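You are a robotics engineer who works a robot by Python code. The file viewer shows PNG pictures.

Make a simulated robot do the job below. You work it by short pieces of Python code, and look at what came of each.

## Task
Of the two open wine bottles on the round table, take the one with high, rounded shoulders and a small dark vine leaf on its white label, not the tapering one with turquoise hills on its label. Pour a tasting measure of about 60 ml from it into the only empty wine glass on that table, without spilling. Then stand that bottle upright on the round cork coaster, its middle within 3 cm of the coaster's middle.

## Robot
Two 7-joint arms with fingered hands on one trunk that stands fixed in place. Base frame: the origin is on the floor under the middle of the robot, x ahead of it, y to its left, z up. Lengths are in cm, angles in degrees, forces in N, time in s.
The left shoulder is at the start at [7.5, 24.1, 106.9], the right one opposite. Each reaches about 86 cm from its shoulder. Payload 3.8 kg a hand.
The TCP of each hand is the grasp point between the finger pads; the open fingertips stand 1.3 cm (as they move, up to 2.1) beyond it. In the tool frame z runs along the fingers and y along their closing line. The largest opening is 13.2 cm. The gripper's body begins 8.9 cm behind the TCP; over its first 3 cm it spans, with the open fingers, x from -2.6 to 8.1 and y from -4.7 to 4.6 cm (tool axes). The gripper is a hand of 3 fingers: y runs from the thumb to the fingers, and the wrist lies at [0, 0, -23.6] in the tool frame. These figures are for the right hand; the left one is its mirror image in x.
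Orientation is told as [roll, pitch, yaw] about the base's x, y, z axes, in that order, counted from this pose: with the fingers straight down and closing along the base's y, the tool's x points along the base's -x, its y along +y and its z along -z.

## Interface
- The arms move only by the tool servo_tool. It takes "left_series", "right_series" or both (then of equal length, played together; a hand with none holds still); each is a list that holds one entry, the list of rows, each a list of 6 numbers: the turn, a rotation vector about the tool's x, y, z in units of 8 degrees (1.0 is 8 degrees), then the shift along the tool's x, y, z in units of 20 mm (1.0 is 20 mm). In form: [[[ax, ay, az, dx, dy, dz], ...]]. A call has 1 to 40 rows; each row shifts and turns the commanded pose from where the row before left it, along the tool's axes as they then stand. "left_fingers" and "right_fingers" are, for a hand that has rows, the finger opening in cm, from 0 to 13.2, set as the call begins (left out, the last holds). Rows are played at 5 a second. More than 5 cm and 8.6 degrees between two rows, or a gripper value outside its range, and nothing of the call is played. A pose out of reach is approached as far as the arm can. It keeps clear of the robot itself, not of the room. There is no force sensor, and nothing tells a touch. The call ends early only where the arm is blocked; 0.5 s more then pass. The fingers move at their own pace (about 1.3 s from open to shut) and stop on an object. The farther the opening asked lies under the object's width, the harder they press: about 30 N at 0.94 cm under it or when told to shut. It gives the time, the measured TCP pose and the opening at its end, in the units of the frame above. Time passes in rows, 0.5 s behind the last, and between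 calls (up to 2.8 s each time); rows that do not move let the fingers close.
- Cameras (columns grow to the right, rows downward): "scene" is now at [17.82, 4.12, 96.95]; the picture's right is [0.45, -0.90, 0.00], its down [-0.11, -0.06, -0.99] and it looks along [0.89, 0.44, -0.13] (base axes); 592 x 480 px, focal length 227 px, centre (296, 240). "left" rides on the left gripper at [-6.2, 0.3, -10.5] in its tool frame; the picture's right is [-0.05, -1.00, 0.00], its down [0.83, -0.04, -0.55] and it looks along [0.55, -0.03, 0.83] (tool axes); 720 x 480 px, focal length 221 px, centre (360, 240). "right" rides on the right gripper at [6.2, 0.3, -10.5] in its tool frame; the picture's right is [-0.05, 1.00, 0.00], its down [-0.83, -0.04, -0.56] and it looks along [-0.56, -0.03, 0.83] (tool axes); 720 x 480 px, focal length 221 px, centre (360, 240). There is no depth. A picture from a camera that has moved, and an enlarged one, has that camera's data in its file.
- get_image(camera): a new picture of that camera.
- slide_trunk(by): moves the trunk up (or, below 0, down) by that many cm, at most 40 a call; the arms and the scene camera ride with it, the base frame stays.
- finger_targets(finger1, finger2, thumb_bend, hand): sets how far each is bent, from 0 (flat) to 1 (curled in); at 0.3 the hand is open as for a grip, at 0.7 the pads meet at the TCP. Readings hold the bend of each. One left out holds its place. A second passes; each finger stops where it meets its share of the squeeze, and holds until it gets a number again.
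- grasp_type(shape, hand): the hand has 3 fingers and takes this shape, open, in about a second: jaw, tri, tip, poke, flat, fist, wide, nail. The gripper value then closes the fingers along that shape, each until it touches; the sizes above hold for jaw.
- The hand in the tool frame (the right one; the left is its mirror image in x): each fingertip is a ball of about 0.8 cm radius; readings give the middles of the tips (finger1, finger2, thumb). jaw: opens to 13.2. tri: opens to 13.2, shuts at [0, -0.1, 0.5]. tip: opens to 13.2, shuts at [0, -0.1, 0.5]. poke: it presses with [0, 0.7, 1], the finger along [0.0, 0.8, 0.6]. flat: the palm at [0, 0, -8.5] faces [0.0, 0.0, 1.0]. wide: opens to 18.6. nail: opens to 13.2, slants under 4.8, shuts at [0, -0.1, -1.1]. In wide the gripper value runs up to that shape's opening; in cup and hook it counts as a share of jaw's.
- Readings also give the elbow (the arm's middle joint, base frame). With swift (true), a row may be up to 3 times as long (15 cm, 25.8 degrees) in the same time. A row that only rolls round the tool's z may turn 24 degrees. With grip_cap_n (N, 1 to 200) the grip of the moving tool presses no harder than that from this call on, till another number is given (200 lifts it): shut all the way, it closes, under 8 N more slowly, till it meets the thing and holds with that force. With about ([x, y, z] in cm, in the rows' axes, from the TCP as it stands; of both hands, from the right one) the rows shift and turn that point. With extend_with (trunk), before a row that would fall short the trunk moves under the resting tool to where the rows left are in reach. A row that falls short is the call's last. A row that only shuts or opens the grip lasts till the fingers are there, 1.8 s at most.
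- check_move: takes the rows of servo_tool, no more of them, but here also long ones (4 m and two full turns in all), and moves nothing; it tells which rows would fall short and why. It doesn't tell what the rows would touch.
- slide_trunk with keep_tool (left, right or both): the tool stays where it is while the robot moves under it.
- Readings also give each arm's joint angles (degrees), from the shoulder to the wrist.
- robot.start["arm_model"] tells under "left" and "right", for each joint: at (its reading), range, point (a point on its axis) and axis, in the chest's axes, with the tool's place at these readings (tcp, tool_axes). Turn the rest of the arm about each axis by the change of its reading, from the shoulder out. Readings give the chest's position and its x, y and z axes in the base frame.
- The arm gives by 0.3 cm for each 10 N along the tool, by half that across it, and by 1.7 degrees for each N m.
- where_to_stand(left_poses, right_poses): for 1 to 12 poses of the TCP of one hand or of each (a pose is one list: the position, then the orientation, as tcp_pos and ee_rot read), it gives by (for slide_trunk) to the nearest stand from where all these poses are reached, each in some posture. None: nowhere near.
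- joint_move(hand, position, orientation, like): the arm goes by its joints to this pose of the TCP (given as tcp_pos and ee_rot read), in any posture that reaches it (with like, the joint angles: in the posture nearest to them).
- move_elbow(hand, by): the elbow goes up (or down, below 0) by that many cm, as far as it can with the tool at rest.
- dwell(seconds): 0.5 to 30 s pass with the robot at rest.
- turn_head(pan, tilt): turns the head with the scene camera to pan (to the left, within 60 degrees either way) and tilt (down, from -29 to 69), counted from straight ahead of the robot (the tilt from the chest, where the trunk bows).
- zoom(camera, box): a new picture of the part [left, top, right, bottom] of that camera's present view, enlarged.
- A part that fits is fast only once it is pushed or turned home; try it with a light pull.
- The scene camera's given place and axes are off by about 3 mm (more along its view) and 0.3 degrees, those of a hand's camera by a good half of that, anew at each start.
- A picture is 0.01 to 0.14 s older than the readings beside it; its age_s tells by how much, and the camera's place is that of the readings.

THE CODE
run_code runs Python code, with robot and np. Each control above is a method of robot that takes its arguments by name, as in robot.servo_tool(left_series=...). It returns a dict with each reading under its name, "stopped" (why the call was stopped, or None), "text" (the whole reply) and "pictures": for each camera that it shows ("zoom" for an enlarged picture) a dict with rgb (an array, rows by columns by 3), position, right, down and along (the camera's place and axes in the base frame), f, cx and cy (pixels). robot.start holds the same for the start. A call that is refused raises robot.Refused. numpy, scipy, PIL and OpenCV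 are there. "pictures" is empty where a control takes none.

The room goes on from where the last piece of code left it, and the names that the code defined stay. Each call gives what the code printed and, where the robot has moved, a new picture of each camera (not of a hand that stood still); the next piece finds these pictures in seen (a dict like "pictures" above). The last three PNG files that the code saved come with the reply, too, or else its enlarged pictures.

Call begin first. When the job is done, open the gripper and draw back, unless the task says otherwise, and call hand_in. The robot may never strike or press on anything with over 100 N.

Request:
begin()

```text
The code runs in /workdir/runs/start0.
clock: 0.0
left_tcp_pos: [25.06, 27.55, 122.75]
left_ee_rot: [-0.1, 0.0, 0.0]
left_gripper_width: 13.19
left_shape: jaw
left_bend: [0.3, 0.3, 0.3]
left_fingertips: [[-1.15, 7.36, 0.48], [1.31, 7.48, 0.54], [0.02, -7.52, 0.42]]
left_joint angles: [48.5, 139.7, 27.4, 102.4, -25.3, 115.2, -44.2]
left_elbow: [5.92, 44.97, 131.48]
right_tcp_pos: [37.11, -0.71, 127.61]
right_ee_rot: [0.0, 0.0, 0.0]
right_gripper_width: 13.18
right_shape: jaw
right_bend: [0.3, 0.3, 0.3]
right_fingertips: [[1.18, 7.37, 0.49], [-1.22, 7.43, 0.51], [-0.01, -7.56, 0.45]]
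right_joint angles: [169.4, 41.9, -86.2, 66.6, -40.4, 115.1, 160.8]
right_elbow: [26.73, -24.43, 136.39]
trunk travel left (down, up): [-37.9, 10.2]
chest position: [4.01, 0.11, 107.85]
chest axes: [[0.8964, 0.0002, -0.4433], [-0.0002, 1.0, 0.0], [0.4433, 0.0001, 0.8964]]
head pan, tilt: [26.4, 7.2]
at 0 s; pictures: scene, right, left
```

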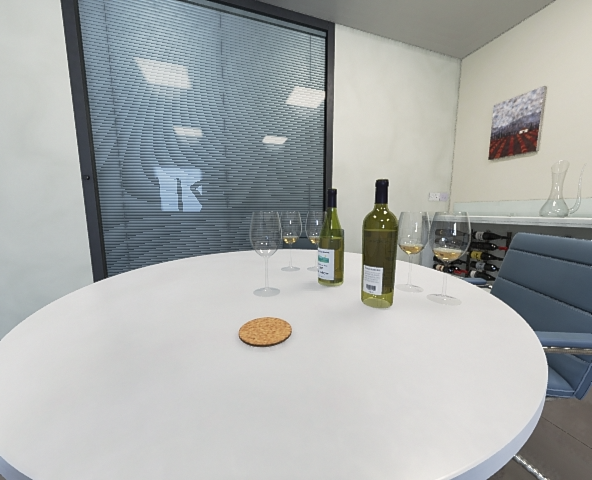

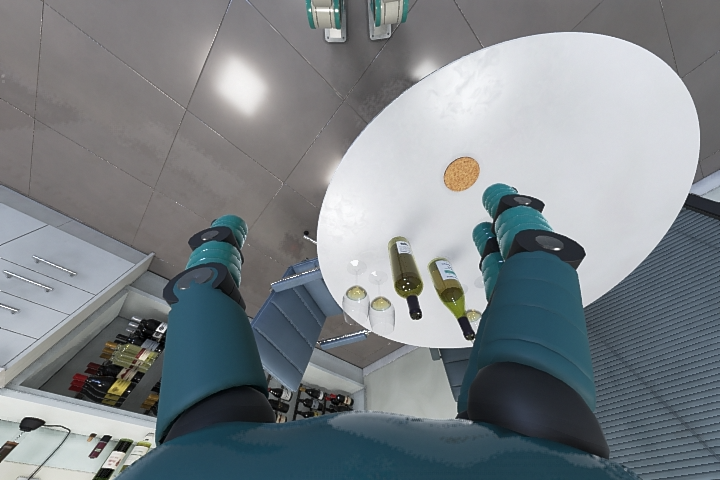

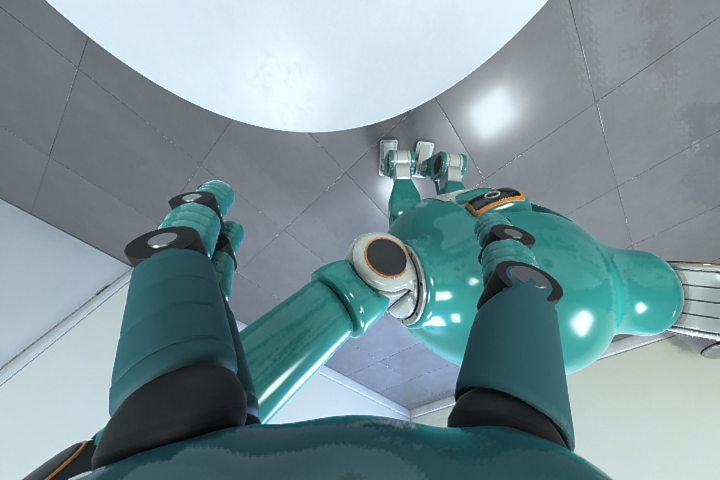

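```python
import json
from PIL import Image
s=robot.start
print(s.keys())
print(s['arm_model'])
for k,p in s['pictures'].items():
    print(k,{a:b for a,b in p.items() if a!='rgb'})
z1=robot.zoom(camera='scene',box=[230,160,380,320])
z2=robot.zoom(camera='scene',box=[340,160,490,320])
z3=robot.zoom(camera='right',box=[330,220,490,350])
```

```text
dict_keys(['stopped', 'text', 'clock', 'left_tcp_pos', 'left_ee_rot', 'left_gripper_width', 'left_shape', 'left_bend', 'left_fingertips', 'left_joint angles', 'left_elbow', 'right_tcp_pos', 'right_ee_rot', 'right_gripper_width', 'right_shape', 'right_bend', 'right_fingertips', 'right_joint angles', 'right_elbow', 'trunk travel left (down, up)', 'chest position', 'chest axes', 'head pan, tilt', 'pictures', 'arm_model'])
{'left': {'at': [48.54, 139.72, 27.39, 102.44, -25.29, 115.16, -44.17], 'range': [[-66.0, 170.0], [-23.0, 147.0], [-147.0, 147.0], [2.0, 144.0], [-164.0, 164.0], [-115.0, 115.0], [-172.0, 172.0]], 'point': [[2.0, 17.39, 0.0], [3.53, 24.09, 0.66], [-0.37, 30.86, 6.36], [-8.58, 45.16, 22.05], [-5.97, 40.69, 30.57], [1.66, 27.58, 43.97], [4.1, 27.57, 39.04]], 'axis': [[0.0, -0.9553, -0.2955], [0.6621, -0.2215, 0.7159], [0.403, -0.7002, -0.5893], [0.8656, 0.5008, -0.0031], [-0.3771, 0.6477, -0.662], [0.6419, 0.6981, 0.3174], [-0.444, 0.0009, 0.896]], 'slides': [False, False, False, False, False, False, False], 'tcp': [12.16, 27.56, 22.79], 'tool_axes': [[-0.896, -0.0017, -0.444], [-0.0011, 1.0, -0.0016], [0.444, -0.0009, -0.896]]}, 'right': {'at': [169.41, 41.94, -86.24, 66.62, -40.44, 115.08, 160.84], 'range': [[-66.0, 170.0], [-23.0, 147.0], [-147.0, 147.0], [2.0, 144.0], [-164.0, 164.0], [-115.0, 115.0], [-172.0, 172.0]], 'point': [[2.0, -17.39, 0.0], [2.38, -23.1, 3.86], [3.99, -24.41, 13.31], [7.79, -24.56, 35.75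], [8.97, -17.95, 43.12], [10.54, -0.64, 53.49], [12.98, -0.64, 48.57]], 'axis': [[0.0, -0.9553, 0.2955], [0.983, -0.0543, -0.1756], [0.1669, -0.1363, 0.9765], [-0.9859, -0.0106, 0.167], [0.0776, 0.8552, 0.5125], [-0.8465, 0.3281, -0.4192], [0.4441, 0.0009, -0.896]], 'slides': [False, False, False, False, False, False, False], 'tcp': [21.04, -0.62, 32.32], 'tool_axes': [[-0.896, -0.0002, -0.4441], [-0.0006, 1.0, 0.0007], [0.4441, 0.0009, -0.896]]}}
scene {'position': array([17.82,  4.12, 96.95]), 'right': array([ 0.4453, -0.8954,  0.    ]), 'down': array([-0.1123, -0.0558, -0.9921]), 'along': array([ 0.8883,  0.4418, -0.1254]), 'f': 226.8, 'cx': 296.0, 'cy': 240.0, 'age_s': 0.018}
right {'position': array([ 31.05,  -0.27, 138.15]), 'right': array([0.051 , 0.9987, 0.0011]), 'down': array([ 0.8304, -0.0431,  0.5555]), 'along': array([ 0.5548, -0.0274, -0.8315]), 'f': 220.6, 'cx': 360.0, 'cy': 240.0, 'age_s': 0.037}
left {'position': array([ 31.07,  27.94, 133.5 ]), 'right': array([ 5.550e-02, -9.984e-01,  1.000e-04]), 'down': array([-0.8311, -0.0461,  0.5543]), 'along': array([-0.5533, -0.0309, -0.8323]), 'f': 220.6, 'cx': 360.0, 'cy': 240.0, 'age_s': 0.031}
at 0 s; pictures: 002_zoom.png, 003_zoom.png, 004_zoom.png
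```

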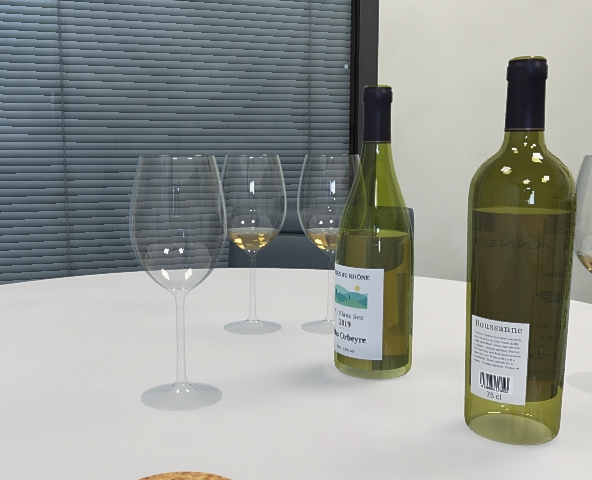

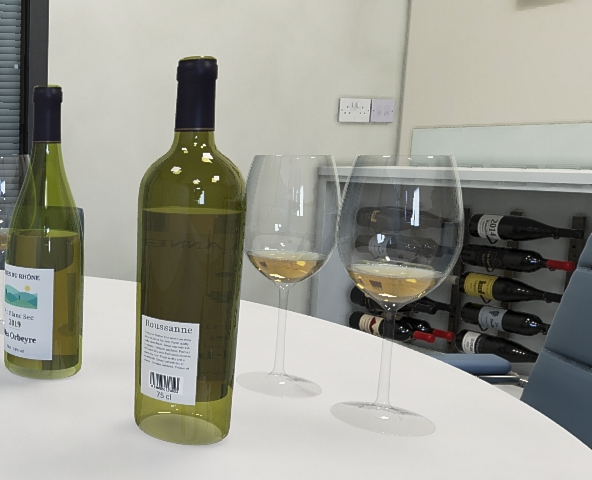

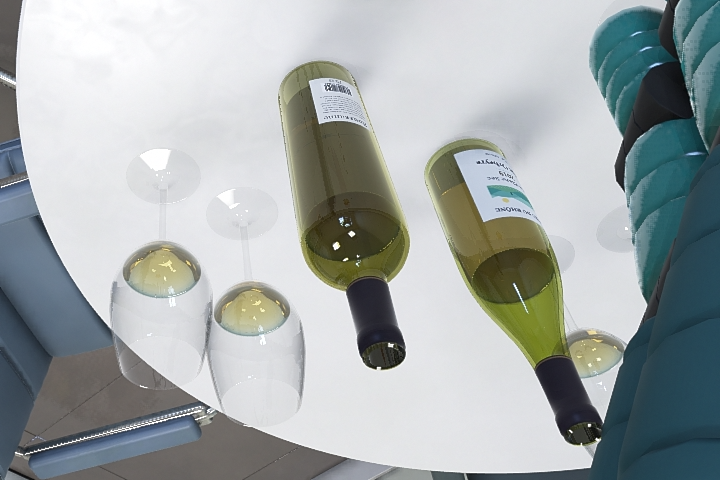

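```python
from scipy.spatial.transform import Rotation as Rot
import cv2
def ray(p,u,v):
    d=p['along']+p['right']*(u-p['cx'])/p['f']+p['down']*(v-p['cy'])/p['f']
    return np.array(p['position'],float),d/np.linalg.norm(d)
def tri(*rs):
    A=np.zeros((3,3));b=np.zeros(3)
    for o,d in rs:
        M=np.eye(3)-np.outer(d,d);A+=M;b+=M@o
    x=np.linalg.solve(A,b)
    return x,[round(float(np.linalg.norm(np.cross(x-o,d))),2) for o,d in rs]
def onz(p,u,v,z):
    o,d=ray(p,u,v);return o+d*(z-o[2])/d[2]
def proj(p,X):
    X=np.asarray(X,float)-p['position']
    w=X@p['along']
    return np.stack([p['cx']+p['f']*(X@p['right'])/w,p['cy']+p['f']*(X@p['down'])/w],-1)
def zm(cam,box):
    return robot.zoom(camera=cam,box=box)['pictures']['zoom']
def info(p): print({a:b for a,b in p.items() if a!='rgb'})
Z1=z1['pictures']['zoom'];Z2=z2['pictures']['zoom'];Z3=z3['pictures']['zoom']
for z in (Z1,Z2,Z3): info(z)
Z4=zm('scene',[225,300,305,365]);info(Z4)
Z5=zm('right',[420,145,510,205]);info(Z5)
Z6=zm('scene',[225,205,335,305]);info(Z6)
```

```text
{'position': array([17.82,  4.12, 96.95]), 'right': array([ 0.4453, -0.8954,  0.    ]), 'down': array([-0.1123, -0.0558, -0.9921]), 'along': array([ 0.8883,  0.4418, -0.1254]), 'f': 680.4, 'cx': 269.0, 'cy': 240.0, 'age_s': 0.018}
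{'position': array([17.82,  4.12, 96.95]), 'right': array([ 0.4453, -0.8954,  0.    ]), 'down': array([-0.1123, -0.0558, -0.9921]), 'along': array([ 0.8883,  0.4418, -0.1254]), 'f': 680.4, 'cx': -61.0, 'cy': 240.0, 'age_s': 0.018}
{'position': array([ 31.05,  -0.27, 138.15]), 'right': array([0.051 , 0.9987, 0.0011]), 'down': array([ 0.8304, -0.0431,  0.5555]), 'along': array([ 0.5548, -0.0274, -0.8315]), 'f': 814.5, 'cx': 175.4, 'cy': 73.8, 'age_s': 0.037}
{'position': array([17.82,  4.12, 96.95]), 'right': array([ 0.4453, -0.8954,  0.    ]), 'down': array([-0.1123, -0.0558, -0.9921]), 'along': array([ 0.8883,  0.4418, -0.1254]), 'f': 1674.9, 'cx': 524.9, 'cy': -443.1, 'age_s': 0.018}
{'position': array([ 31.05,  -0.27, 138.15]), 'right': array([0.051 , 0.9987, 0.0011]), 'down': array([ 0.8304, -0.0431,  0.5555]), 'along': array([ 0.5548, -0.0274, -0.8315]), 'f': 1764.7, 'cx': -480.0, 'cy': 760.0, 'age_s': 0.037}
{'position': array([17.82,  4.12, 96.95]), 'right': array([ 0.4453, -0.8954,  0.    ]), 'down': array([-0.1123, -0.0558, -0.9921]), 'along': array([ 0.8883,  0.4418, -0.1254]), 'f': 1088.7, 'cx': 372.8, 'cy': 168.0, 'age_s': 0.018}
at 0 s; pictures: 005_zoom.png, 006_zoom.png, 007_zoom.png
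```

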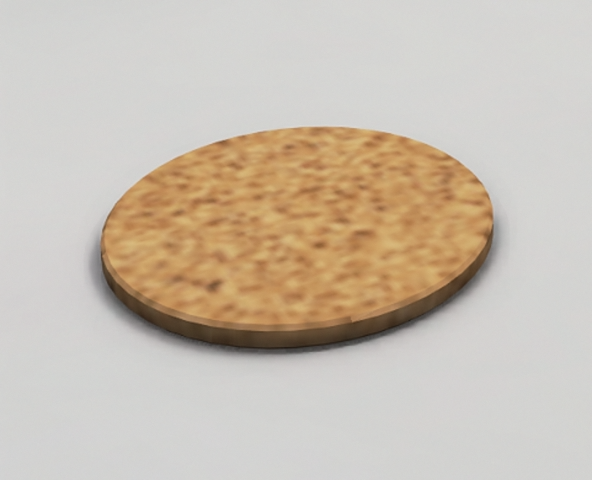

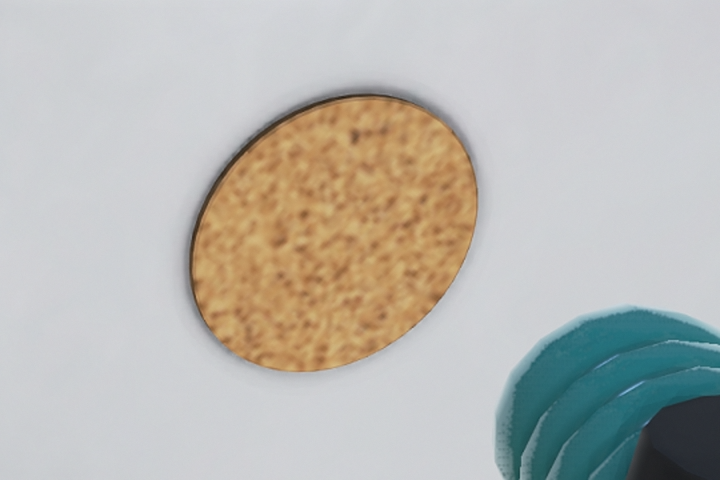

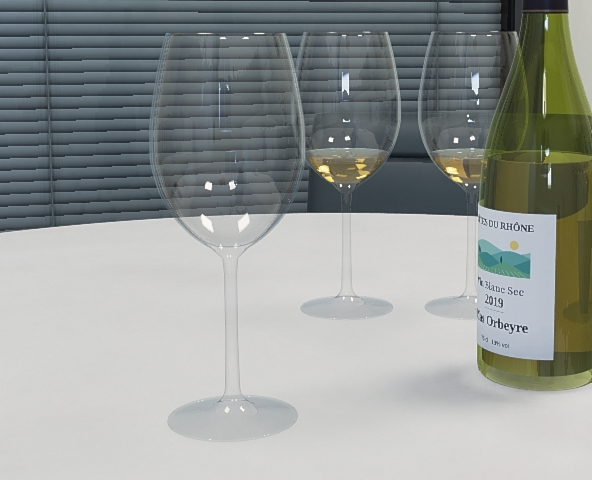

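```python
print('coaster',tri(ray(Z4,298,224),ray(Z5,336,234)))
print('dark spot',tri(ray(Z4,213,286),ray(Z5,355,136)))
print('mouth A',tri(ray(Z2,197,60),ray(Z3,383,355)))
print('mouth B',tri(ray(Z2,47,88),ray(Z3,584,433)))
print('g foot1',tri(ray(Z2,382,417),ray(Z3,163,175)))
print('g foot2',tri(ray(Z2,279,385),ray(Z3,242,213)))
for zt in (74,75,76):
  print(zt,'empty',onz(Z6,232.5,417,zt),'g3',onz(Z6,346,307,zt),'g4',onz(Z6,470,307,zt),'A',onz(Z2,181,425,zt),'B',onz(Z1,373,366,zt))
```

```text
coaster (array([52.46139607, 28.32259347, 73.91630473]), [0.24, 0.24])
dark spot (array([48.91685311, 28.3193808 , 74.02763398]), [0.15, 0.15])
mouth A (array([ 76.18541849,  10.67130216, 104.35678247]), [0.27, 0.27])
mouth B (array([ 86.63976107,  26.18204085, 103.73478123]), [0.23, 0.23])
g foot1 (array([86.04709557, -4.70226304, 74.23261672]), [0.42, 0.42])
g foot2 (array([92.01842128,  3.36730542, 74.01260376]), [0.45, 0.45])
74 empty [70.27443627 39.5851842  74.        ] g3 [96.3939157  45.70291599 74.        ] g4 [101.01169941  36.41757233  74.        ] A [76.83688383 10.40173573 74.        ] B [87.2789149  25.99210483 74.        ]
75 empty [67.98883992 38.03986027 75.        ] g3 [92.97021567 43.89102423 75.        ] g4 [97.38678876 35.0102707  75.        ] A [74.26534206 10.12802175 75.        ] B [84.25238266 25.03907194 75.        ]
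76 empty [65.70324357 36.49453634 76.        ] g3 [89.54651564 42.07913246 76.        ] g4 [93.76187811 33.60296908 76.        ] A [71.69380028  9.85430778 76.        ] B [81.22585042 24.08603905 76.        ]
at 0 s; pictures: none, as the robot has not moved
```

```python
from scipy.optimize import least_squares
np.set_printoptions(precision=2,suppress=True,linewidth=160)
R0=np.diag([-1.,1,-1])
def e2R(e): return Rot.from_euler('xyz',e,degrees=True).as_matrix()@R0
def R2e(R): return Rot.from_matrix(R@R0.T).as_euler('xyz',degrees=True)
AM=s['arm_model']
last=s
def fk(hand,q,st=None):
    st=st or last
    m=AM[hand];T=np.eye(4);pts=[]
    for i in range(7):
        p=np.array(m['point'][i]);a=np.array(m['axis'][i]);a=a/np.linalg.norm(a)
        pts.append(T[:3,:3]@p+T[:3,3])
        R=Rot.from_rotvec(a*np.radians(q[i]-m['at'][i])).as_matrix()
        Ti=np.eye(4);Ti[:3,:3]=R;Ti[:3,3]=p-R@p;T=T@Ti
    C=np.array(st['chest axes']).T;c=np.array(st['chest position'])
    P=C@(T[:3,:3]@np.array(m['tcp'])+T[:3,3])+c
    R=C@T[:3,:3]@np.array(m['tool_axes']).T
    return P,R,[C@p+c for p in pts]
for h in ('left','right'):
    P,R,pts=fk(h,s[h+'_joint angles']);print(h,P,R2e(R),np.array(pts))
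def ik(hand,P,R,q0,w=0.002):
    rg=np.array(AM[hand]['range']);q0=np.clip(np.array(q0,float),rg[:,0]+1,rg[:,1]-1)
    def f(q):
        p,r,_=fk(hand,q)
        return np.r_[p-P,np.degrees(Rot.from_matrix(r@R.T).as_rotvec())*0.5,w*(q-q0)]
    r=least_squares(f,q0,bounds=(rg[:,0],rg[:,1]))
    return r.x,np.linalg.norm(r.fun[:6])
def sideR(az,roll=0,hand='right',pitch=0):
    a=np.radians(az);z=np.array([np.cos(a),np.sin(a),0]);x=np.array([0,0,1.])*(1 if hand=='right' else -1)
    R=np.c_[x,np.cross(z,x),z]
    l=np.array([-np.sin(a),np.cos(a),0])
    return Rot.from_rotvec(l*np.radians(pitch)).as_matrix()@R@Rot.from_euler('z',roll,degrees=True).as_matrix()
# table outline
pr=s['pictures']['right']
E=np.array([onz(pr,u,v,73.6) for u,v in [(317,240),(345,152),(400,95),(480,50),(570,32),(660,58),(700,135),(680,215),(350,320),(430,347)]])
r=least_squares(lambda c:np.hypot(E[:,0]-c[0],E[:,1]-c[1])-c[2],[70,30,50]);print('table',r.x,r.fun)
rng=np.random.default_rng(0)
rg=np.array(AM['right']['range'])
for i in range(14):
    q,e=ik('right',np.array([79,11.5,86]),sideR(22),rng.uniform(rg[:,0],rg[:,1]))
    if e<0.1: print(q,e,fk('right',q)[2][3])
```

```text
left [ 25.02  27.69 122.89] [-0.06 -0.01  0.1 ] [[  5.8   17.5  106.96]
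 [  7.46  24.2  106.88]
 [  6.49  30.97 113.71]
 [  6.1   45.28 131.42]
 [ 12.22  40.81 137.9 ]
 [ 25.01  27.72 146.53]
 [ 25.01  27.7  141.03]]
right [ 37.17  -0.47 127.49] [ 0.05 -0.    0.12] [[  5.81 -17.28 106.96]
 [  7.86 -22.99 110.25]
 [ 13.49 -24.29 118.01]
 [ 26.85 -24.42 136.44]
 [ 31.17 -17.81 142.52]
 [ 37.16  -0.49 151.13]
 [ 37.16  -0.49 145.63]]
table [83.68 42.54 61.37] [-0.44  0.26 -0.09 -0.19 -0.1  -0.06 -0.11  0.53  1.1  -0.9 ]
[ 105.34   14.37 -103.7    46.29  153.18   42.17   46.63] 0.0013861596114333556 [ 39.26 -16.85 100.02]
[  77.92  -16.01   18.18   45.52 -137.32    2.34 -152.55] 0.008284114931044122 [29.41 -8.46 88.24]
[  78.47  -17.32   21.99   45.53 -121.34    3.52 -172.  ] 0.0020708032169618647 [29.22 -7.93 88.47]
[  77.58  -14.91   15.18   45.45 -164.      1.69 -123.08] 0.004521952623917055 [29.58 -8.9  88.09]
[  82.21    6.24  -39.85   45.79  -58.74  -22.27 -172.  ] 0.0027790700183023234 [ 34.54 -16.62  89.87]
[  93.17   14.    -72.91   46.28  -42.83  -34.11 -151.93] 0.0027794116638562255 [ 37.68 -18.35  94.79]
[  96.24   14.77  -80.77   46.34  -38.85  -36.47 -147.23] 0.0007443355834927133 [ 38.24 -18.25  96.14]
[ 77.35 -14.05  12.8   45.43 164.     1.68 -88.85] 0.002902626409035561 [29.72 -9.24 87.99]
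[ 77.72  -2.34 -16.68  45.55 -67.39 -12.79 172.  ] 0.014806127268946694 [ 32.12 -13.71  87.97]
[ 77.73 -15.4   16.5   45.45  29.9   -1.9   41.8 ] 0.0028013084378601377 [29.5  -8.7  88.16]
at 0 s; pictures: none, as the robot has not moved
```

```python
poses={'pre':([58,3,88],sideR(22)),'grasp':([79,11.5,86],sideR(22)),'lift':([72,10,96],sideR(20)),'pour0':([70,22,92],sideR(15,-45)),'pour':([76,22,99],sideR(15,-88)),'set':([55,30,87],sideR(40))}
def elb(q): return fk('right',q)[2][3]
for q0 in ([80,10,-60,90,130,40,30],[70,20,-50,90,100,40,60],[90,25,-80,90,140,40,30],[70,0,-20,90,60,20,40]):
    q=np.array(q0,float);print()
    for k,(P,R) in poses.items():
        q,e=ik('right',np.array(P,float),R,q);print(k,q,round(e,2),elb(q))
print(robot.where_to_stand(right_poses=[list(map(float,P))+list(map(float,R2e(R))) for P,R in poses.values()])['text'])
```

```text
pre [ 71.29  39.15 -68.63 114.89 144.47  65.07  -1.48] 0.0 [ 32.18 -35.48  89.05]
grasp [ 90.91  13.11 -66.94  46.22 134.23  32.19  24.45] 0.0 [ 37.2  -18.29  93.78]
lift [ 94.08  28.46 -68.71  84.48 160.39  54.48   1.47] 0.0 [ 39.13 -25.98  97.58]
pour0 [104.5    4.2  -83.21  56.67 162.64  61.8  -29.94] 0.0 [ 37.35 -11.39  99.32]
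pour [109.61   1.31 -72.17  41.47 164.    48.07 -80.85] 0.0 [ 37.09  -9.1  102.32]
set [ 62.95  -8.45 -46.1   76.63 137.12  30.69 -30.48] 0.0 [ 24.48 -11.93  81.99]

pre [ 73.16  39.83 -70.79 114.93 144.77  66.29   0.39] 0.0 [ 32.78 -35.51  89.89]
grasp [ 91.69  13.45 -69.03  46.25 135.27  32.88  25.7 ] 0.0 [ 37.37 -18.32  94.13]
lift [ 95.3   28.93 -70.53  84.51 160.85  54.97   3.15] 0.0 [ 39.35 -26.01  98.22]
pour0 [105.4    4.3  -84.8   56.68 163.85  62.1  -28.84] 0.0 [ 37.44 -11.31  99.74]
pour [109.61   1.31 -72.17  41.47 164.    48.07 -80.85] 0.0 [ 37.09  -9.1  102.32]
set [ 62.95  -8.45 -46.1   76.63 137.12  30.69 -30.48] 0.0 [ 24.48 -11.93  81.99]

pre [ 83.19  42.18 -82.29 115.09 146.87  72.34   9.87] 0.0 [ 35.61 -35.07  94.33]
grasp [ 95.9   14.7  -79.93  46.34 140.74  36.24  32.24] 0.0 [ 38.19 -18.27  95.99]
lift [101.97  30.73 -80.36  84.63 163.47  57.34  11.95] 0.0 [ 40.27 -25.85 101.7 ]
pour0 [105.52   4.31 -85.    56.68 164.    62.13 -28.7 ] 0.0 [ 37.45 -11.3   99.79]
pour [109.61   1.31 -72.17  41.47 164.    48.07 -80.85] 0.0 [ 37.09  -9.1  102.32]
set [ 62.95  -8.45 -46.1   76.63 137.12  30.69 -30.48] 0.0 [ 24.48 -11.93  81.99]

pre [ 57.55  31.25 -52.49 114.43 143.46  54.92 -17.39] 0.0 [ 26.84 -33.81  82.81]
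grasp [ 85.23   9.42 -50.38  45.99 126.21  26.34  14.42] 0.0 [ 35.64 -17.53  91.22]
lift [ 85.37  23.56 -55.14  84.19 157.29  50.42 -11.63] 0.0 [ 37.18 -25.01  92.85]
pour0 [ 97.72   2.59 -71.04  56.55 153.46  58.89 -38.2 ] 0.0 [ 36.29 -11.65  96.17]
pour [109.61   1.31 -72.17  41.48 164.    48.07 -80.86] 0.0 [ 37.09  -9.11 102.32]
set [ 62.95  -8.46 -46.1   76.63 137.12  30.69 -30.49] 0.0 [ 24.48 -11.93  81.99]
solution.py:74: UserWarning: Gimbal lock detected. Setting third angle to zero since it is not possible to uniquely determine all angles.
by: -20.0
at 0 s; pictures: scene
```

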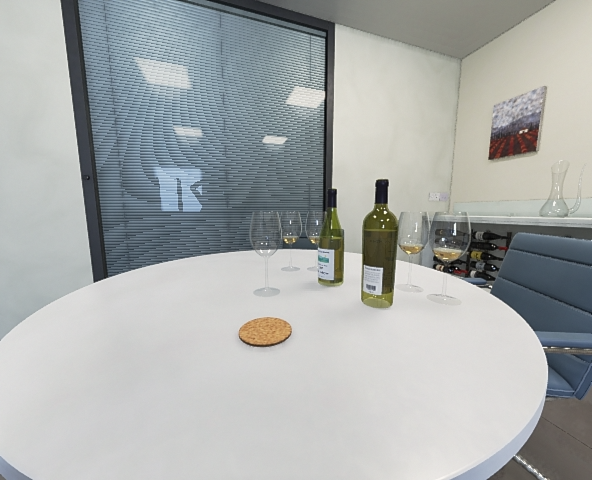

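```python
import warnings;warnings.filterwarnings('ignore')
def pl(P,R): return list(map(float,P))+list(map(float,R2e(R)))
for k,(P,R) in poses.items():
    print(k,R2e(R),np.abs(e2R(R2e(R))-R).max(),robot.where_to_stand(right_poses=[pl(P,R)])['text'].split('\n')[0])
L=lambda az,roll=0:sideR(az,roll,'left')
lposes={'pre':([60,13,88],L(-10)),'grasp':([79,10,86],L(-10)),'lift':([70,11,96],L(-10)),'mid':([55,35,90],L(10)),'pour0':([68,60,92],L(20,45)),'pour':([67,58,99],L(20,88)),'pourOut':([73,21,99],L(0,-88)),'set':([55,28,87],L(-10))}
for k,(P,R) in lposes.items():
    print(k,robot.where_to_stand(left_poses=[pl(P,R)])['text'].split('\n')[0])
```

```text
pre [158.  90.   0.] 2.7755575615628914e-16 by: 0.0
grasp [158.  90.   0.] 2.7755575615628914e-16 by: -30.0
lift [160.  90.   0.] 1.97758476261356e-16 by: -10.0
pour0 [ 90.  45. -75.] 2.220446049250313e-16 by: -20.0
pour [ 90.   2. -75.] 1.6653345369377348e-16 by: -20.0
set [140.  90.   0.] 3.3306690738754696e-16 by: -10.0
pre by: 0.0
grasp by: -10.0
lift by: 0.0
mid by: 0.0
pour0 by: 0.0
pour by: 0.0
pourOut by: 0.0
set by: 0.0
at 0 s; pictures: scene
```

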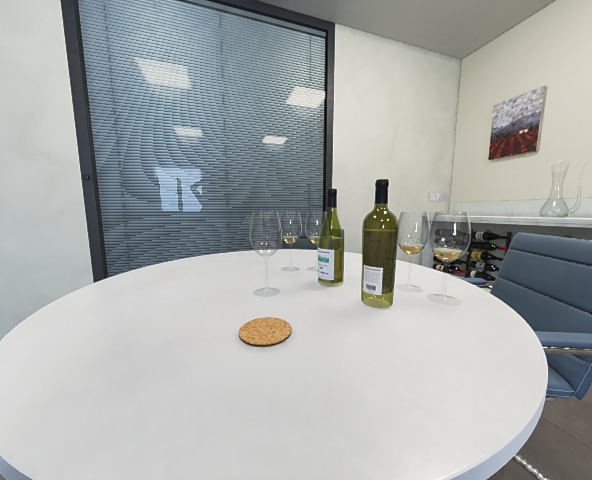

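```python
def elb(q,h='left'): return fk(h,q)[2][3]
rg=np.array(AM['left']['range'])
for i in range(16):
    q,e=ik('left',np.array([79,10,86]),L(-10),rng.uniform(rg[:,0],rg[:,1]))
    if e<0.1: print(q,elb(q))
for q0 in ([80,30,60,90,-130,50,0],[80,30,60,90,50,-50,170],[80,30,60,90,50,-50,-170]):
    q=np.array(q0,float);print()
    for k,(P,R) in lposes.items():
        q,e=ik('left',np.array(P,float),R,q);print(k,q,round(e,2),elb(q))
```

```text
[ 66.85  28.47 -35.17  73.83 140.17  29.77  -7.88] [31.41 31.53 86.12]
[ 60.89  14.02 -12.18  73.43 149.36  19.53 -41.42] [28.41 25.67 82.12]
[ 108.01   40.36 -114.36   74.44  156.84   57.31   51.29] [ 40.04  30.92 105.12]
[ 66.05  27.23 -32.93  73.78 140.36  28.75 -10.37] [31.1  31.08 85.63]
[  74.08  -22.52   52.25   74.18 -140.8    26.62 -172.  ] [26.52  7.63 86.27]
[ 66.8   28.39 -35.05  73.82 -39.84 -29.72 172.  ] [31.39 31.5  86.09]
[ 61.4   -4.93  15.36  73.48  11.7  -15.44  67.37] [26.27 16.71 81.49]
[  61.91   -6.62   18.09   73.5  -164.     15.89 -119.59] [26.18 15.88 81.68]
[  61.9    -6.6    18.07   73.49 -164.     15.88 -119.55] [26.18 15.89 81.68]

pre [  29.88  -18.44    8.33  120.37 -164.     34.25 -123.98] 0.0 [ 9.4  13.06 76.5 ]
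grasp [  62.07   -7.1    18.86   73.51 -162.93   16.04 -121.41] 0.0 [26.15 15.64 81.74]
lift [  58.48  -23.     28.08  106.63 -164.     41.9  -134.07] 1.41 [21.21  8.55 82.02]
mid [  35.64  -20.12   40.12  132.29 -153.21   45.17 -132.61] 0.0 [11.65 13.12 76.73]
pour0 [  46.36   28.35   39.64   85.36 -151.11   28.22 -152.9 ] 0.0 [21.7  37.84 81.2 ]
pour [  42.49   39.14   30.06   95.42 -164.     36.45 -167.83] 0.0 [20.05 42.96 83.69]
pourOut [  73.8   -23.     50.41  104.61 -164.     44.53  -57.05] 1.84 [26.31  7.38 86.28]
set [  15.16   21.38    8.54  126.8  -157.4    25.44  -89.21] 0.0 [ 3.92 35.99 76.66]

pre [ 31.82  16.42 -14.83 120.51 -21.74 -36.49 123.4 ] 0.0 [13.18 30.82 75.66]
grasp [ 60.34  10.6   -7.32  73.4  -25.61 -17.78 128.3 ] 0.0 [27.88 24.13 81.65]
lift [ 53.79  18.12 -12.31 107.22 -12.38 -43.98 120.58] 0.0 [25.38 29.   80.31]
mid [ 17.82  21.31   8.48 131.25 -14.4  -38.84 122.23] 0.0 [ 5.49 35.78 76.48]
pour0 [ 33.6   57.07   7.34  84.57 -14.02 -22.44 111.26] 0.0 [16.08 49.88 89.13]
pour [ 31.88  78.58  -5.02  94.74 -12.4  -34.75  91.07] 0.0 [15.26 54.71 99.38]
pourOut [ 60.1   -4.69  20.42 105.15  -2.28 -43.63 166.07] 0.0 [25.78 17.3  80.99]
set [ 14.17  39.45  -2.   126.75 -12.94 -23.67 138.41] 0.0 [ 5.02 44.31 81.31]

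pre [  66.08   58.54  -66.46  122.13  -36.08  -68.24 -172.  ] 0.0 [28.22 45.25 93.43]
grasp [  81.     40.42  -65.91   74.45  -36.85  -42.6  -161.03] 0.0 [35.48 34.75 93.64]
lift [  86.29   57.44  -69.35  108.73  -19.2   -60.89 -172.  ] 0.0 [ 34.26  41.93 100.37]
mid [  64.24   88.7   -75.66  133.27  -34.88  -80.88 -151.2 ] 0.0 [ 20.44  53.88 105.44]
pour0 [  74.34   92.15  -80.     86.31  -34.84  -44.91 -171.9 ] 0.0 [ 20.86  53.74 108.42]
pour [ 126.52   90.57 -147.     78.5   -53.9   -44.66 -172.  ] 7.25 [ 23.57  51.22 116.37]
pourOut [106.72  68.16 -93.71 106.61 -12.28 -64.23 -67.21] 0.0 [ 33.82  43.92 110.28]
set [  98.32   84.09 -122.17  128.39  -50.79  -76.36 -132.53] 0.0 [ 26.06  50.94 109.52]
at 0 s; pictures: none, as the robot has not moved
```

```python
q=np.array([70,55,-65,110,145,60,10.])
for k,(P,R) in lposes.items():
    if k=='pourOut':continue
    q,e=ik('left',np.array(P,float),R,q);print(k,q,round(e,2),elb(q))
q,e=ik('left',np.array([56,28,112.]),L(-10),[80,75,-70,120,150,70,10]);print(q,e,elb(q))
def rd(r,hs=('left','right')):
    global last
    last=r
    print('t',r['clock'],'stopped',r['stopped'],'chest',r['chest position'])
    for h in hs:
        print(h,r[h+'_tcp_pos'],r[h+'_ee_rot'],'w',r[h+'_gripper_width'],'q',r[h+'_joint angles'],'elb',r[h+'_elbow'])
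    return r
r=rd(robot.joint_move(hand='left',position=[56,28,112],orientation=list(map(float,R2e(L(-10)))),like=list(map(float,q))))
print(r['text'])
```

```text
pre [ 65.43  58.31 -65.63 122.12 143.89  67.87   7.45] 0.0 [28.05 45.25 93.18]
grasp [ 80.44  40.17 -64.82  74.44 142.96  42.2   18.16] 0.0 [35.35 34.72 93.37]
lift [ 82.56  56.12 -64.22 108.63 160.64  59.68   4.07] 0.0 [33.74 41.91 98.69]
mid [ 58.63  88.03 -68.89 133.17 145.04  79.51  26.83] 0.0 [ 19.7   54.11 104.52]
pour0 [ 69.46  91.78 -73.44  86.24 145.18  43.91   6.04] 0.0 [ 20.44  53.93 107.74]
pour [ 79.3  100.   -77.23  96.86 156.12  43.84 -46.45] 0.0 [ 18.35  54.32 112.27]
set [ 55.3   86.17 -69.77 128.69 129.09  61.2   34.3 ] 0.0 [ 19.37  54.08 103.08]
[ 166.32  109.48 -147.    140.13  164.     47.66   24.05] 1.9291994528695857 [ 14.26  54.14 117.4 ]
t 4.4 stopped None chest [3.99, 0.1, 107.88]
left [56.0, 28.05, 112.09] [-92.2, -89.8, 82.3] w 13.19 q [28.4, 129.9, -7.5, 138.4, -10.8, -46.8, -134.7] elb [12.99, 49.12, 126.52]
right [37.11, -0.72, 127.61] [0.0, 0.0, 0.0] w 13.18 q [169.4, 42.0, -86.2, 66.7, -40.4, 115.0, 160.8] elb [26.73, -24.43, 136.39]
clock: 4.4
left_tcp_pos: [56.0, 28.05, 112.09]
left_ee_rot: [-92.2, -89.8, 82.3]
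left_gripper_width: 13.19
left_shape: jaw
left_bend: [0.3, 0.3, 0.3]
left_fingertips: [[-1.15, 7.36, 0.48], [1.31, 7.48, 0.54], [0.02, -7.52, 0.42]]
left_joint angles: [28.4, 129.9, -7.5, 138.4, -10.8, -46.8, -134.7]
left_elbow: [12.99, 49.12, 126.52]
right_tcp_pos: [37.11, -0.72, 127.61]
right_ee_rot: [0.0, 0.0, 0.0]
right_gripper_width: 13.18
right_shape: jaw
right_bend: [0.3, 0.3, 0.3]
right_fingertips: [[1.18, 7.37, 0.49], [-1.22, 7.43, 0.51], [-0.01, -7.56, 0.45]]
right_joint angles: [169.4, 42.0, -86.2, 66.7, -40.4, 115.0, 160.8]
right_elbow: [26.73, -24.43, 136.39]
trunk travel left (down, up): [-37.9, 10.2]
chest position: [3.99, 0.1, 107.88]
chest axes: [[0.8966, 0.0001, -0.4428], [0.0, 1.0, 0.0001], [0.4428, -0.0001, 0.8966]]
head pan, tilt: [26.4, 7.2]
at 4 s; pictures: scene, left
```

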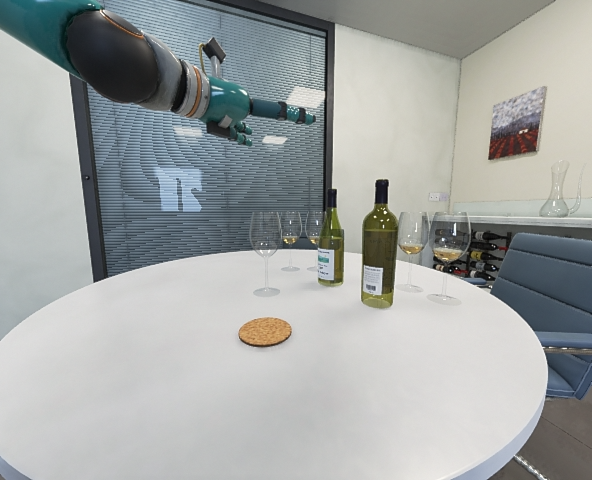

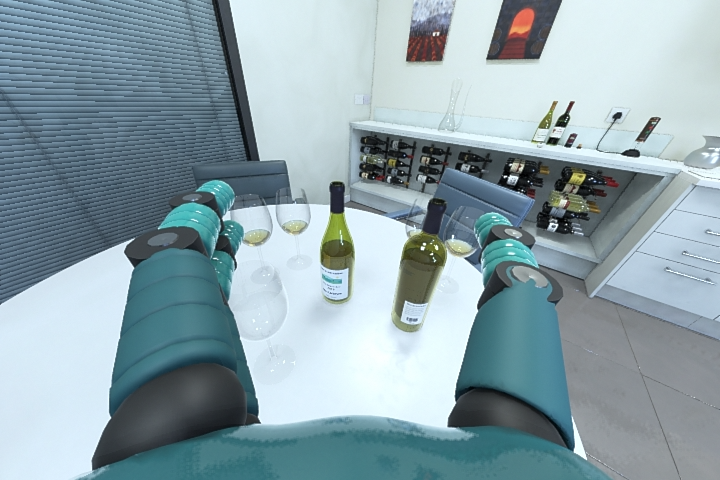

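```python
LA=zm('left',[345,185,495,340]);info(LA)
LG=zm('left',[205,255,345,395]);info(LG)
SH=zm('scene',[150,25,330,160]);info(SH)
```

```text
{'position': array([ 45.63,  30.1 , 118.31]), 'right': array([-0.17, -0.98,  0.05]), 'down': array([-0.55,  0.05, -0.83]), 'along': array([ 0.81, -0.17, -0.55]), 'f': 683.1, 'cx': 174.2, 'cy': 170.3, 'age_s': 0.026}
{'position': array([ 45.63,  30.1 , 118.31]), 'right': array([-0.17, -0.98,  0.05]), 'down': array([-0.55,  0.05, -0.83]), 'along': array([ 0.81, -0.17, -0.55]), 'f': 756.3, 'cx': 651.4, 'cy': -51.4, 'age_s': 0.026}
{'position': array([17.83,  4.11, 96.99]), 'right': array([ 0.45, -0.9 , -0.  ]), 'down': array([-0.11, -0.06, -0.99]), 'along': array([ 0.89,  0.44, -0.13]), 'f': 746.0, 'cx': 480.2, 'cy': 725.1, 'age_s': 0.047}
at 4 s; pictures: 027_zoom.png, 028_zoom.png, 029_zoom.png
```

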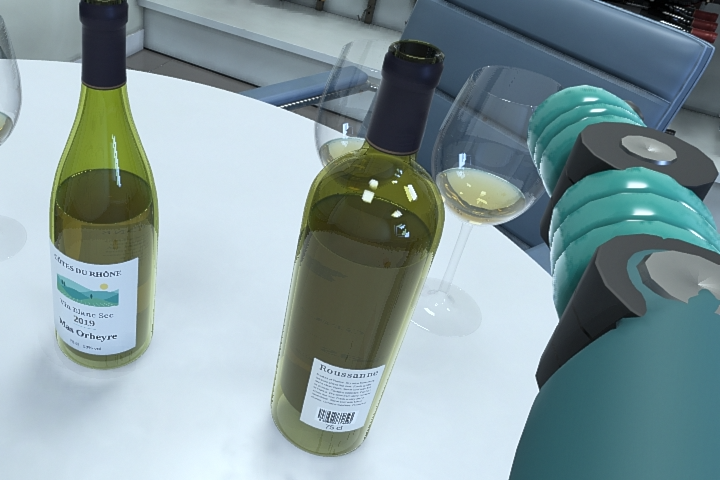

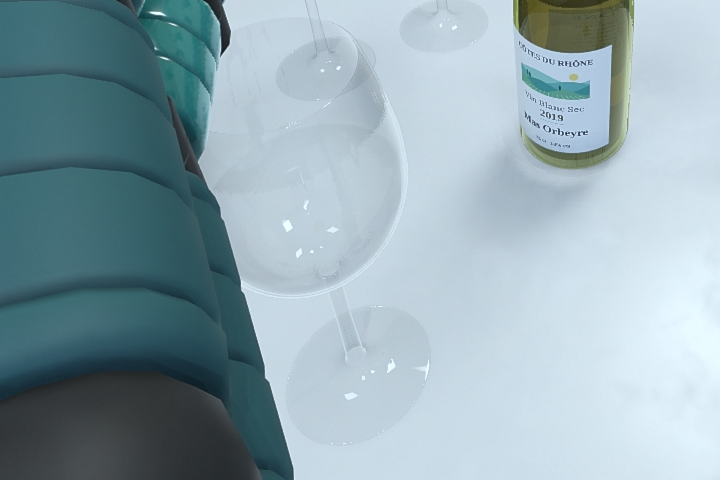

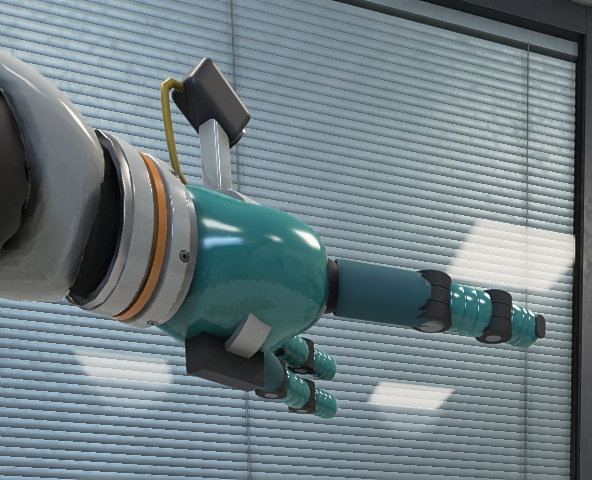

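```python
print('mouth A',tri(ray(Z2,197,60),ray(Z3,383,355),ray(LA,416,52)))
print('mouth A hands only',tri(ray(Z3,383,355),ray(LA,416,52)))
print('stem base',tri(ray(Z6,232.5,398),ray(LG,356,354)))
print('foot',tri(ray(Z6,232.5,417),ray(LG,359,375)))
print('label corner TL',tri(ray(Z2,142,315),ray(LA,314,358),ray(Z3,367,128)))
print('label corner TR',tri(ray(Z2,200,324),ray(LA,384,365),ray(Z3,318,124)))
print('label corner BR',tri(ray(Z2,195,406),ray(LA,362,427),ray(Z3,309,81)))
def pose(h,r=None):
    r=r or last
    return np.array(r[h+'_tcp_pos']),e2R(r[h+'_ee_rot'])
CMD={'left':(np.array([56,28,112.]),L(-10)),'right':pose('right',s)}
def rows_for(P0,R0_,path):
    rows=[];P,R=P0,R0_
    for Pn,Rn in path:
        rv=np.degrees(Rot.from_matrix(R.T@Rn).as_rotvec())/8
        d=R.T@(Pn-P)/2
        rows.append([float(x) for x in np.r_[rv,d]]);P,R=Pn,Rn
    return rows
def interp(P0,Ra,P1,Rb,step=2.0,astep=5,ease=True,n=None):
    P1=np.array(P1,float);rv=Rot.from_matrix(Ra.T@Rb).as_rotvec()
    if n is None: n=int(np.ceil(max(np.linalg.norm(P1-P0)/step,np.degrees(np.linalg.norm(rv))/astep,1)*(1.5 if ease else 1)))
    t=np.arange(1,n+1)/n
    if ease: t=t*t*(3-2*t)
    return [(P0+(P1-P0)*k,Ra@Rot.from_rotvec(rv*k).as_matrix()) for k in t]
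def play(h,path,fingers=None,check=True,**kw):
    r=None
    for i in range(0,len(path),40):
        seg=path[i:i+40];rows=rows_for(*CMD[h],seg)
        a={h+'_series':[rows]}
        if fingers is not None:a[h+'_fingers']=fingers
        r=robot.servo_tool(**a,**kw);CMD[h]=seg[-1]
        if r['stopped']: print('STOPPED',r['text']);break
    rd(r,(h,));P,R=pose(h,r)
    print('err',P-CMD[h][0],np.degrees(Rot.from_matrix(CMD[h][1].T@R).as_rotvec()))
    return r
def go(h,P,R,fingers=None,step=2.0,astep=5,n=None,**kw):
    return play(h,interp(*CMD[h],P,R,step,astep,n=n),fingers,**kw)
def chk(h,pts):
    r=robot.check_move(**{h+'_series':[rows_for(*CMD[h],[(np.array(P,float),R) for P,R in pts])]});print(r['text']);return r
chk('left',[([58,15,100],L(-10)),([60,13,88],L(-10)),([79,10,86],L(-10))])
```

```text
mouth A (array([ 76.37,  10.76, 104.24]), [0.35, 0.23, 0.16])
mouth A hands only (array([ 76.29,  10.96, 104.23]), [0.06, 0.06])
stem base (array([70.64, 40.08, 74.94]), [0.23, 0.23])
foot (array([70.06, 39.87, 73.95]), [0.37, 0.37])
label corner TL (array([73.75, 13.72, 83.77]), [0.29, 0.23, 0.1])
label corner TR (array([72.78,  9.33, 83.82]), [0.41, 0.29, 0.29])
label corner BR (array([72.87,  9.43, 77.23]), [0.43, 0.29, 0.36])
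every row is in reach
left fingertips at the last pose, as now bent (base frame): [[80.8, 17.2, 87.2], [80.8, 17.2, 84.8], [78.1, 2.5, 86.0]]
at 4 s; pictures: scene
```

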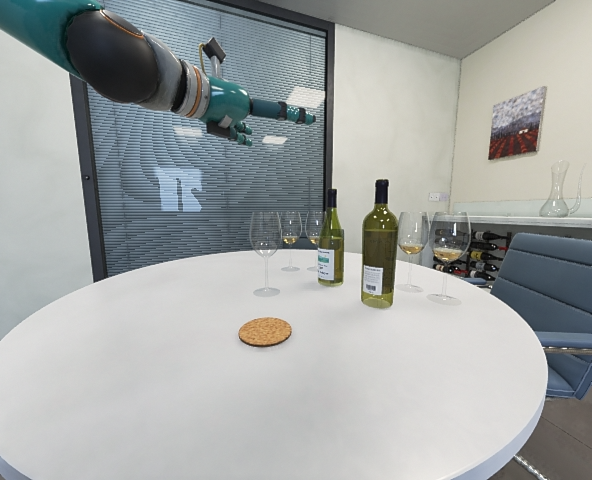

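```python
qc=np.array(last['left_joint angles'])
for P,az,pt in [([58,35,115],-10,20),([58,40,116],0,20),([60,45,118],0,15),([55,45,118],5,25),([56,50,116],10,15)]:
    R=sideR(az,0,'left',pt)
    q,e=ik('left',np.array(P,float),R,[80,100,-70,120,145,50,20]);
    tr=np.array([fk('left',qc+(q-qc)*t)[0] for t in np.linspace(0,1,9)])
    print(P,q,round(e,2),elb(q),'range',tr.min(0),tr.max(0))
```

```text
[58, 35, 115] [ 39.51 147.   -20.78 119.46 164.     4.37  66.77] 0.38 [  8.29  43.51 132.82] range [ 52.94  28.08 100.91] [ 58.05  35.15 114.93]
[58, 40, 116] [ 41.27 147.   -26.84 116.44 164.     5.25  67.85] 2.41 [  7.71  43.85 132.59] range [ 53.3   28.08 100.74] [ 58.36  40.98 115.48]
[60, 45, 118] [ 39.64 145.8  -26.84 110.21 164.     5.62  66.83] 0.0 [  8.39  44.28 132.23] range [ 54.68  28.08 101.57] [ 60.  45. 118.]
[55, 45, 118] [ 53.6  147.   -29.5  114.74 101.28 -17.39 131.61] 0.01 [  4.03  44.66 131.77] range [ 55.    28.08 109.27] [ 57.42  45.   118.  ]
[56, 50, 116] [ 47.42 147.   -40.32 116.15 164.    12.49  65.74] 1.53 [  5.71  44.7  131.89] range [52.77 28.08 99.89] [ 56.43  50.64 115.58]
at 4 s; pictures: none, as the robot has not moved
```

```python
for P,az,pt in [([55,55,108],10,10),([52,58,106],15,5),([52,50,108],10,10),([50,60,108],20,10),([56,60,112],10,10)]:
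    R=sideR(az,0,'left',pt)
    q,e=ik('left',np.array(P,float),R,[70,110,-65,120,145,40,30]);
    tr=np.array([fk('left',qc+(q-qc)*t)[0] for t in np.linspace(0,1,9)])
    print(P,q,round(e,2),elb(q),'range',tr.min(0),tr.max(0),'glass',np.linalg.norm(tr-[70.5,40,97],axis=1).min())
```

```text
[55, 55, 108] [ 73.19 132.47 -67.62 119.58 163.27  22.34  45.65] 0.0 [  4.55  51.65 123.77] range [52.16 28.08 98.62] [ 56.1   55.   112.05] glass 17.081109909755646
[52, 58, 106] [ 76.75 133.48 -79.54 122.68 148.83  33.71  56.78] 0.0 [  3.45  51.83 123.18] range [51.04 28.08 97.38] [ 56.03  58.   112.05] glass 17.58691636178555
[52, 50, 108] [ 64.46 139.32 -60.71 131.72 164.    31.11  50.48] 0.0 [  3.41  49.15 127.12] range [49.04 28.08 97.04] [ 56.03  50.   112.05] glass 19.011094857215628
[50, 60, 108] [ 70.97 139.94 -71.79 123.13 164.    28.    49.9 ] 0.0 [  1.78  49.63 126.04] range [50.   28.08 97.67] [ 56.03  60.   112.05] glass 17.698225342464113
[56, 60, 112] [ 75.47 132.21 -66.49 107.57 162.15   9.75  47.19] 0.0 [  4.4   51.78 123.52] range [ 54.44  28.08 101.06] [ 56.88  60.   112.05] glass 15.87297977025743
at 4 s; pictures: none, as the robot has not moved
```

```python
R=sideR(15,0,'left',5)
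r=rd(robot.joint_move(hand='left',position=[52,58,106],orientation=list(map(float,R2e(R))),like=[76.7,133.5,-79.5,122.7,148.8,33.7,56.8]))
CMD['left']=(np.array([52,58,106.]),R)
```

```text
t 10.0 stopped None chest [4.0, 0.11, 107.87]
left [51.96, 58.1, 106.0] [-0.5, -85.1, 15.6] w 13.19 q [75.2, 133.6, -78.7, 122.5, 147.8, 34.3, 58.4] elb [3.54, 51.67, 123.66]
right [37.11, -0.71, 127.61] [0.0, 0.0, 0.0] w 13.18 q [169.4, 41.9, -86.2, 66.6, -40.4, 115.1, 160.8] elb [26.73, -24.43, 136.39]
at 10 s; pictures: scene, left
```

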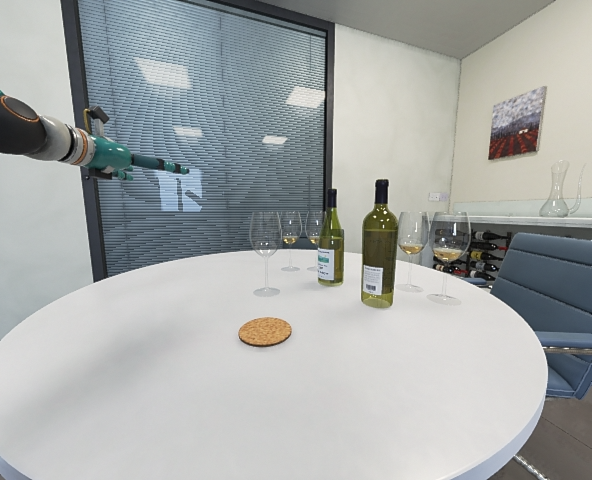

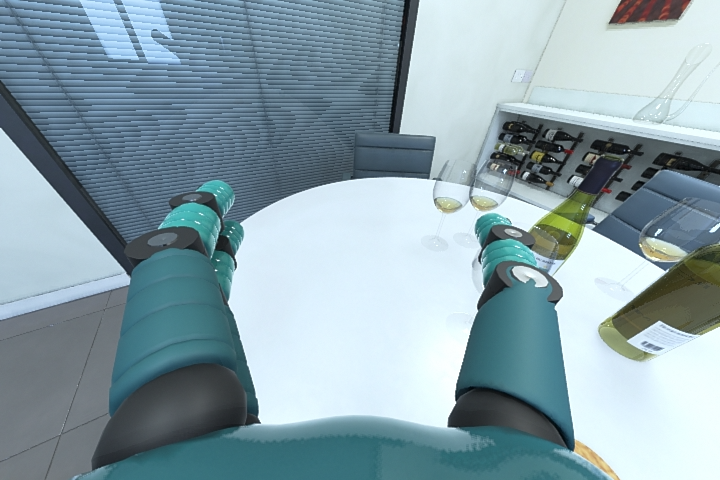

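```python
r=go('left',[54,58,98],L(15),fingers=7.5)
print(r['left_fingertips'],r['left_bend'])
chk('left',[([62,58,92],L(15,0)),([64,58,95],L(15,45)),([66,58,100],L(15,92))])
```

```text
t 11.9 stopped None chest [4.0, 0.11, 107.87]
left [53.97, 58.04, 97.92] [11.9, -89.8, 3.2] w 7.27 q [72.3, 119.3, -87.6, 117.0, 135.6, 51.0, 63.9] elb [9.83, 54.27, 118.59]
err [-0.03  0.04 -0.08] [-0.1   0.2   0.04]
[[-1.24, 4.41, 0.5], [1.21, 4.4, 0.59], [0.0, -4.58, 0.43]] [0.48, 0.48, 0.48]
every row is in reach
left fingertips at the last pose, as now bent (base frame): [[66.8, 56.8, 104.4], [66.2, 59.1, 104.4], [66.4, 58.3, 95.4]]
at 12 s; pictures: scene, left
```

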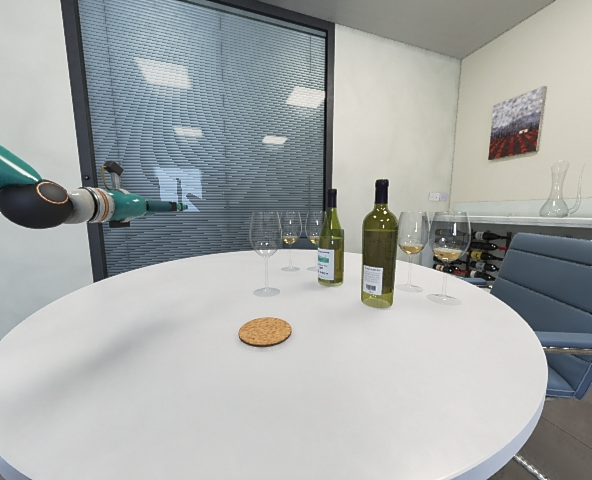

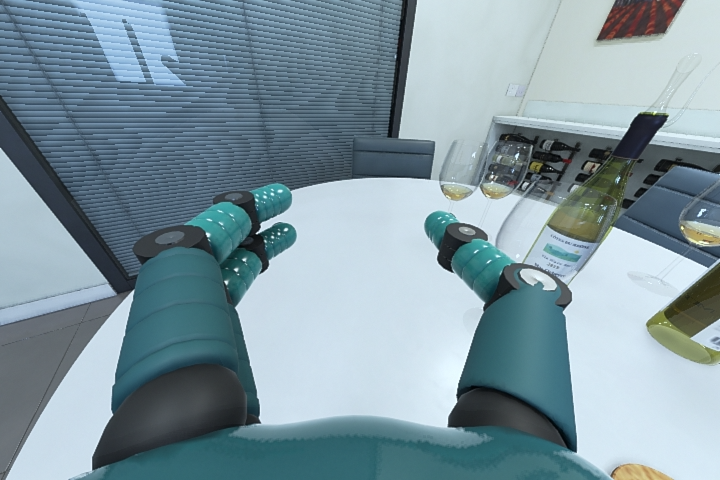

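```python
SG=zm('scene',[231,205,301,262]);info(SG)
SB1=zm('scene',[335,172,425,245]);info(SB1)
SB2=zm('scene',[335,240,425,313]);info(SB2)
```

```text
{'position': array([17.83,  4.12, 96.97]), 'right': array([ 0.45, -0.9 ,  0.  ]), 'down': array([-0.11, -0.06, -0.99]), 'along': array([ 0.89,  0.44, -0.13]), 'f': 1910.0, 'cx': 548.6, 'cy': 294.7, 'age_s': 0.028}
{'position': array([17.83,  4.12, 96.97]), 'right': array([ 0.45, -0.9 ,  0.  ]), 'down': array([-0.11, -0.06, -0.99]), 'along': array([ 0.89,  0.44, -0.13]), 'f': 1491.3, 'cx': -256.3, 'cy': 447.1, 'age_s': 0.028}
{'position': array([17.83,  4.12, 96.97]), 'right': array([ 0.45, -0.9 ,  0.  ]), 'down': array([-0.11, -0.06, -0.99]), 'along': array([ 0.89,  0.44, -0.13]), 'f': 1491.3, 'cx': -256.3, 'cy': -0.0, 'age_s': 0.028}
at 12 s; pictures: 037_zoom.png, 038_zoom.png, 039_zoom.png
```

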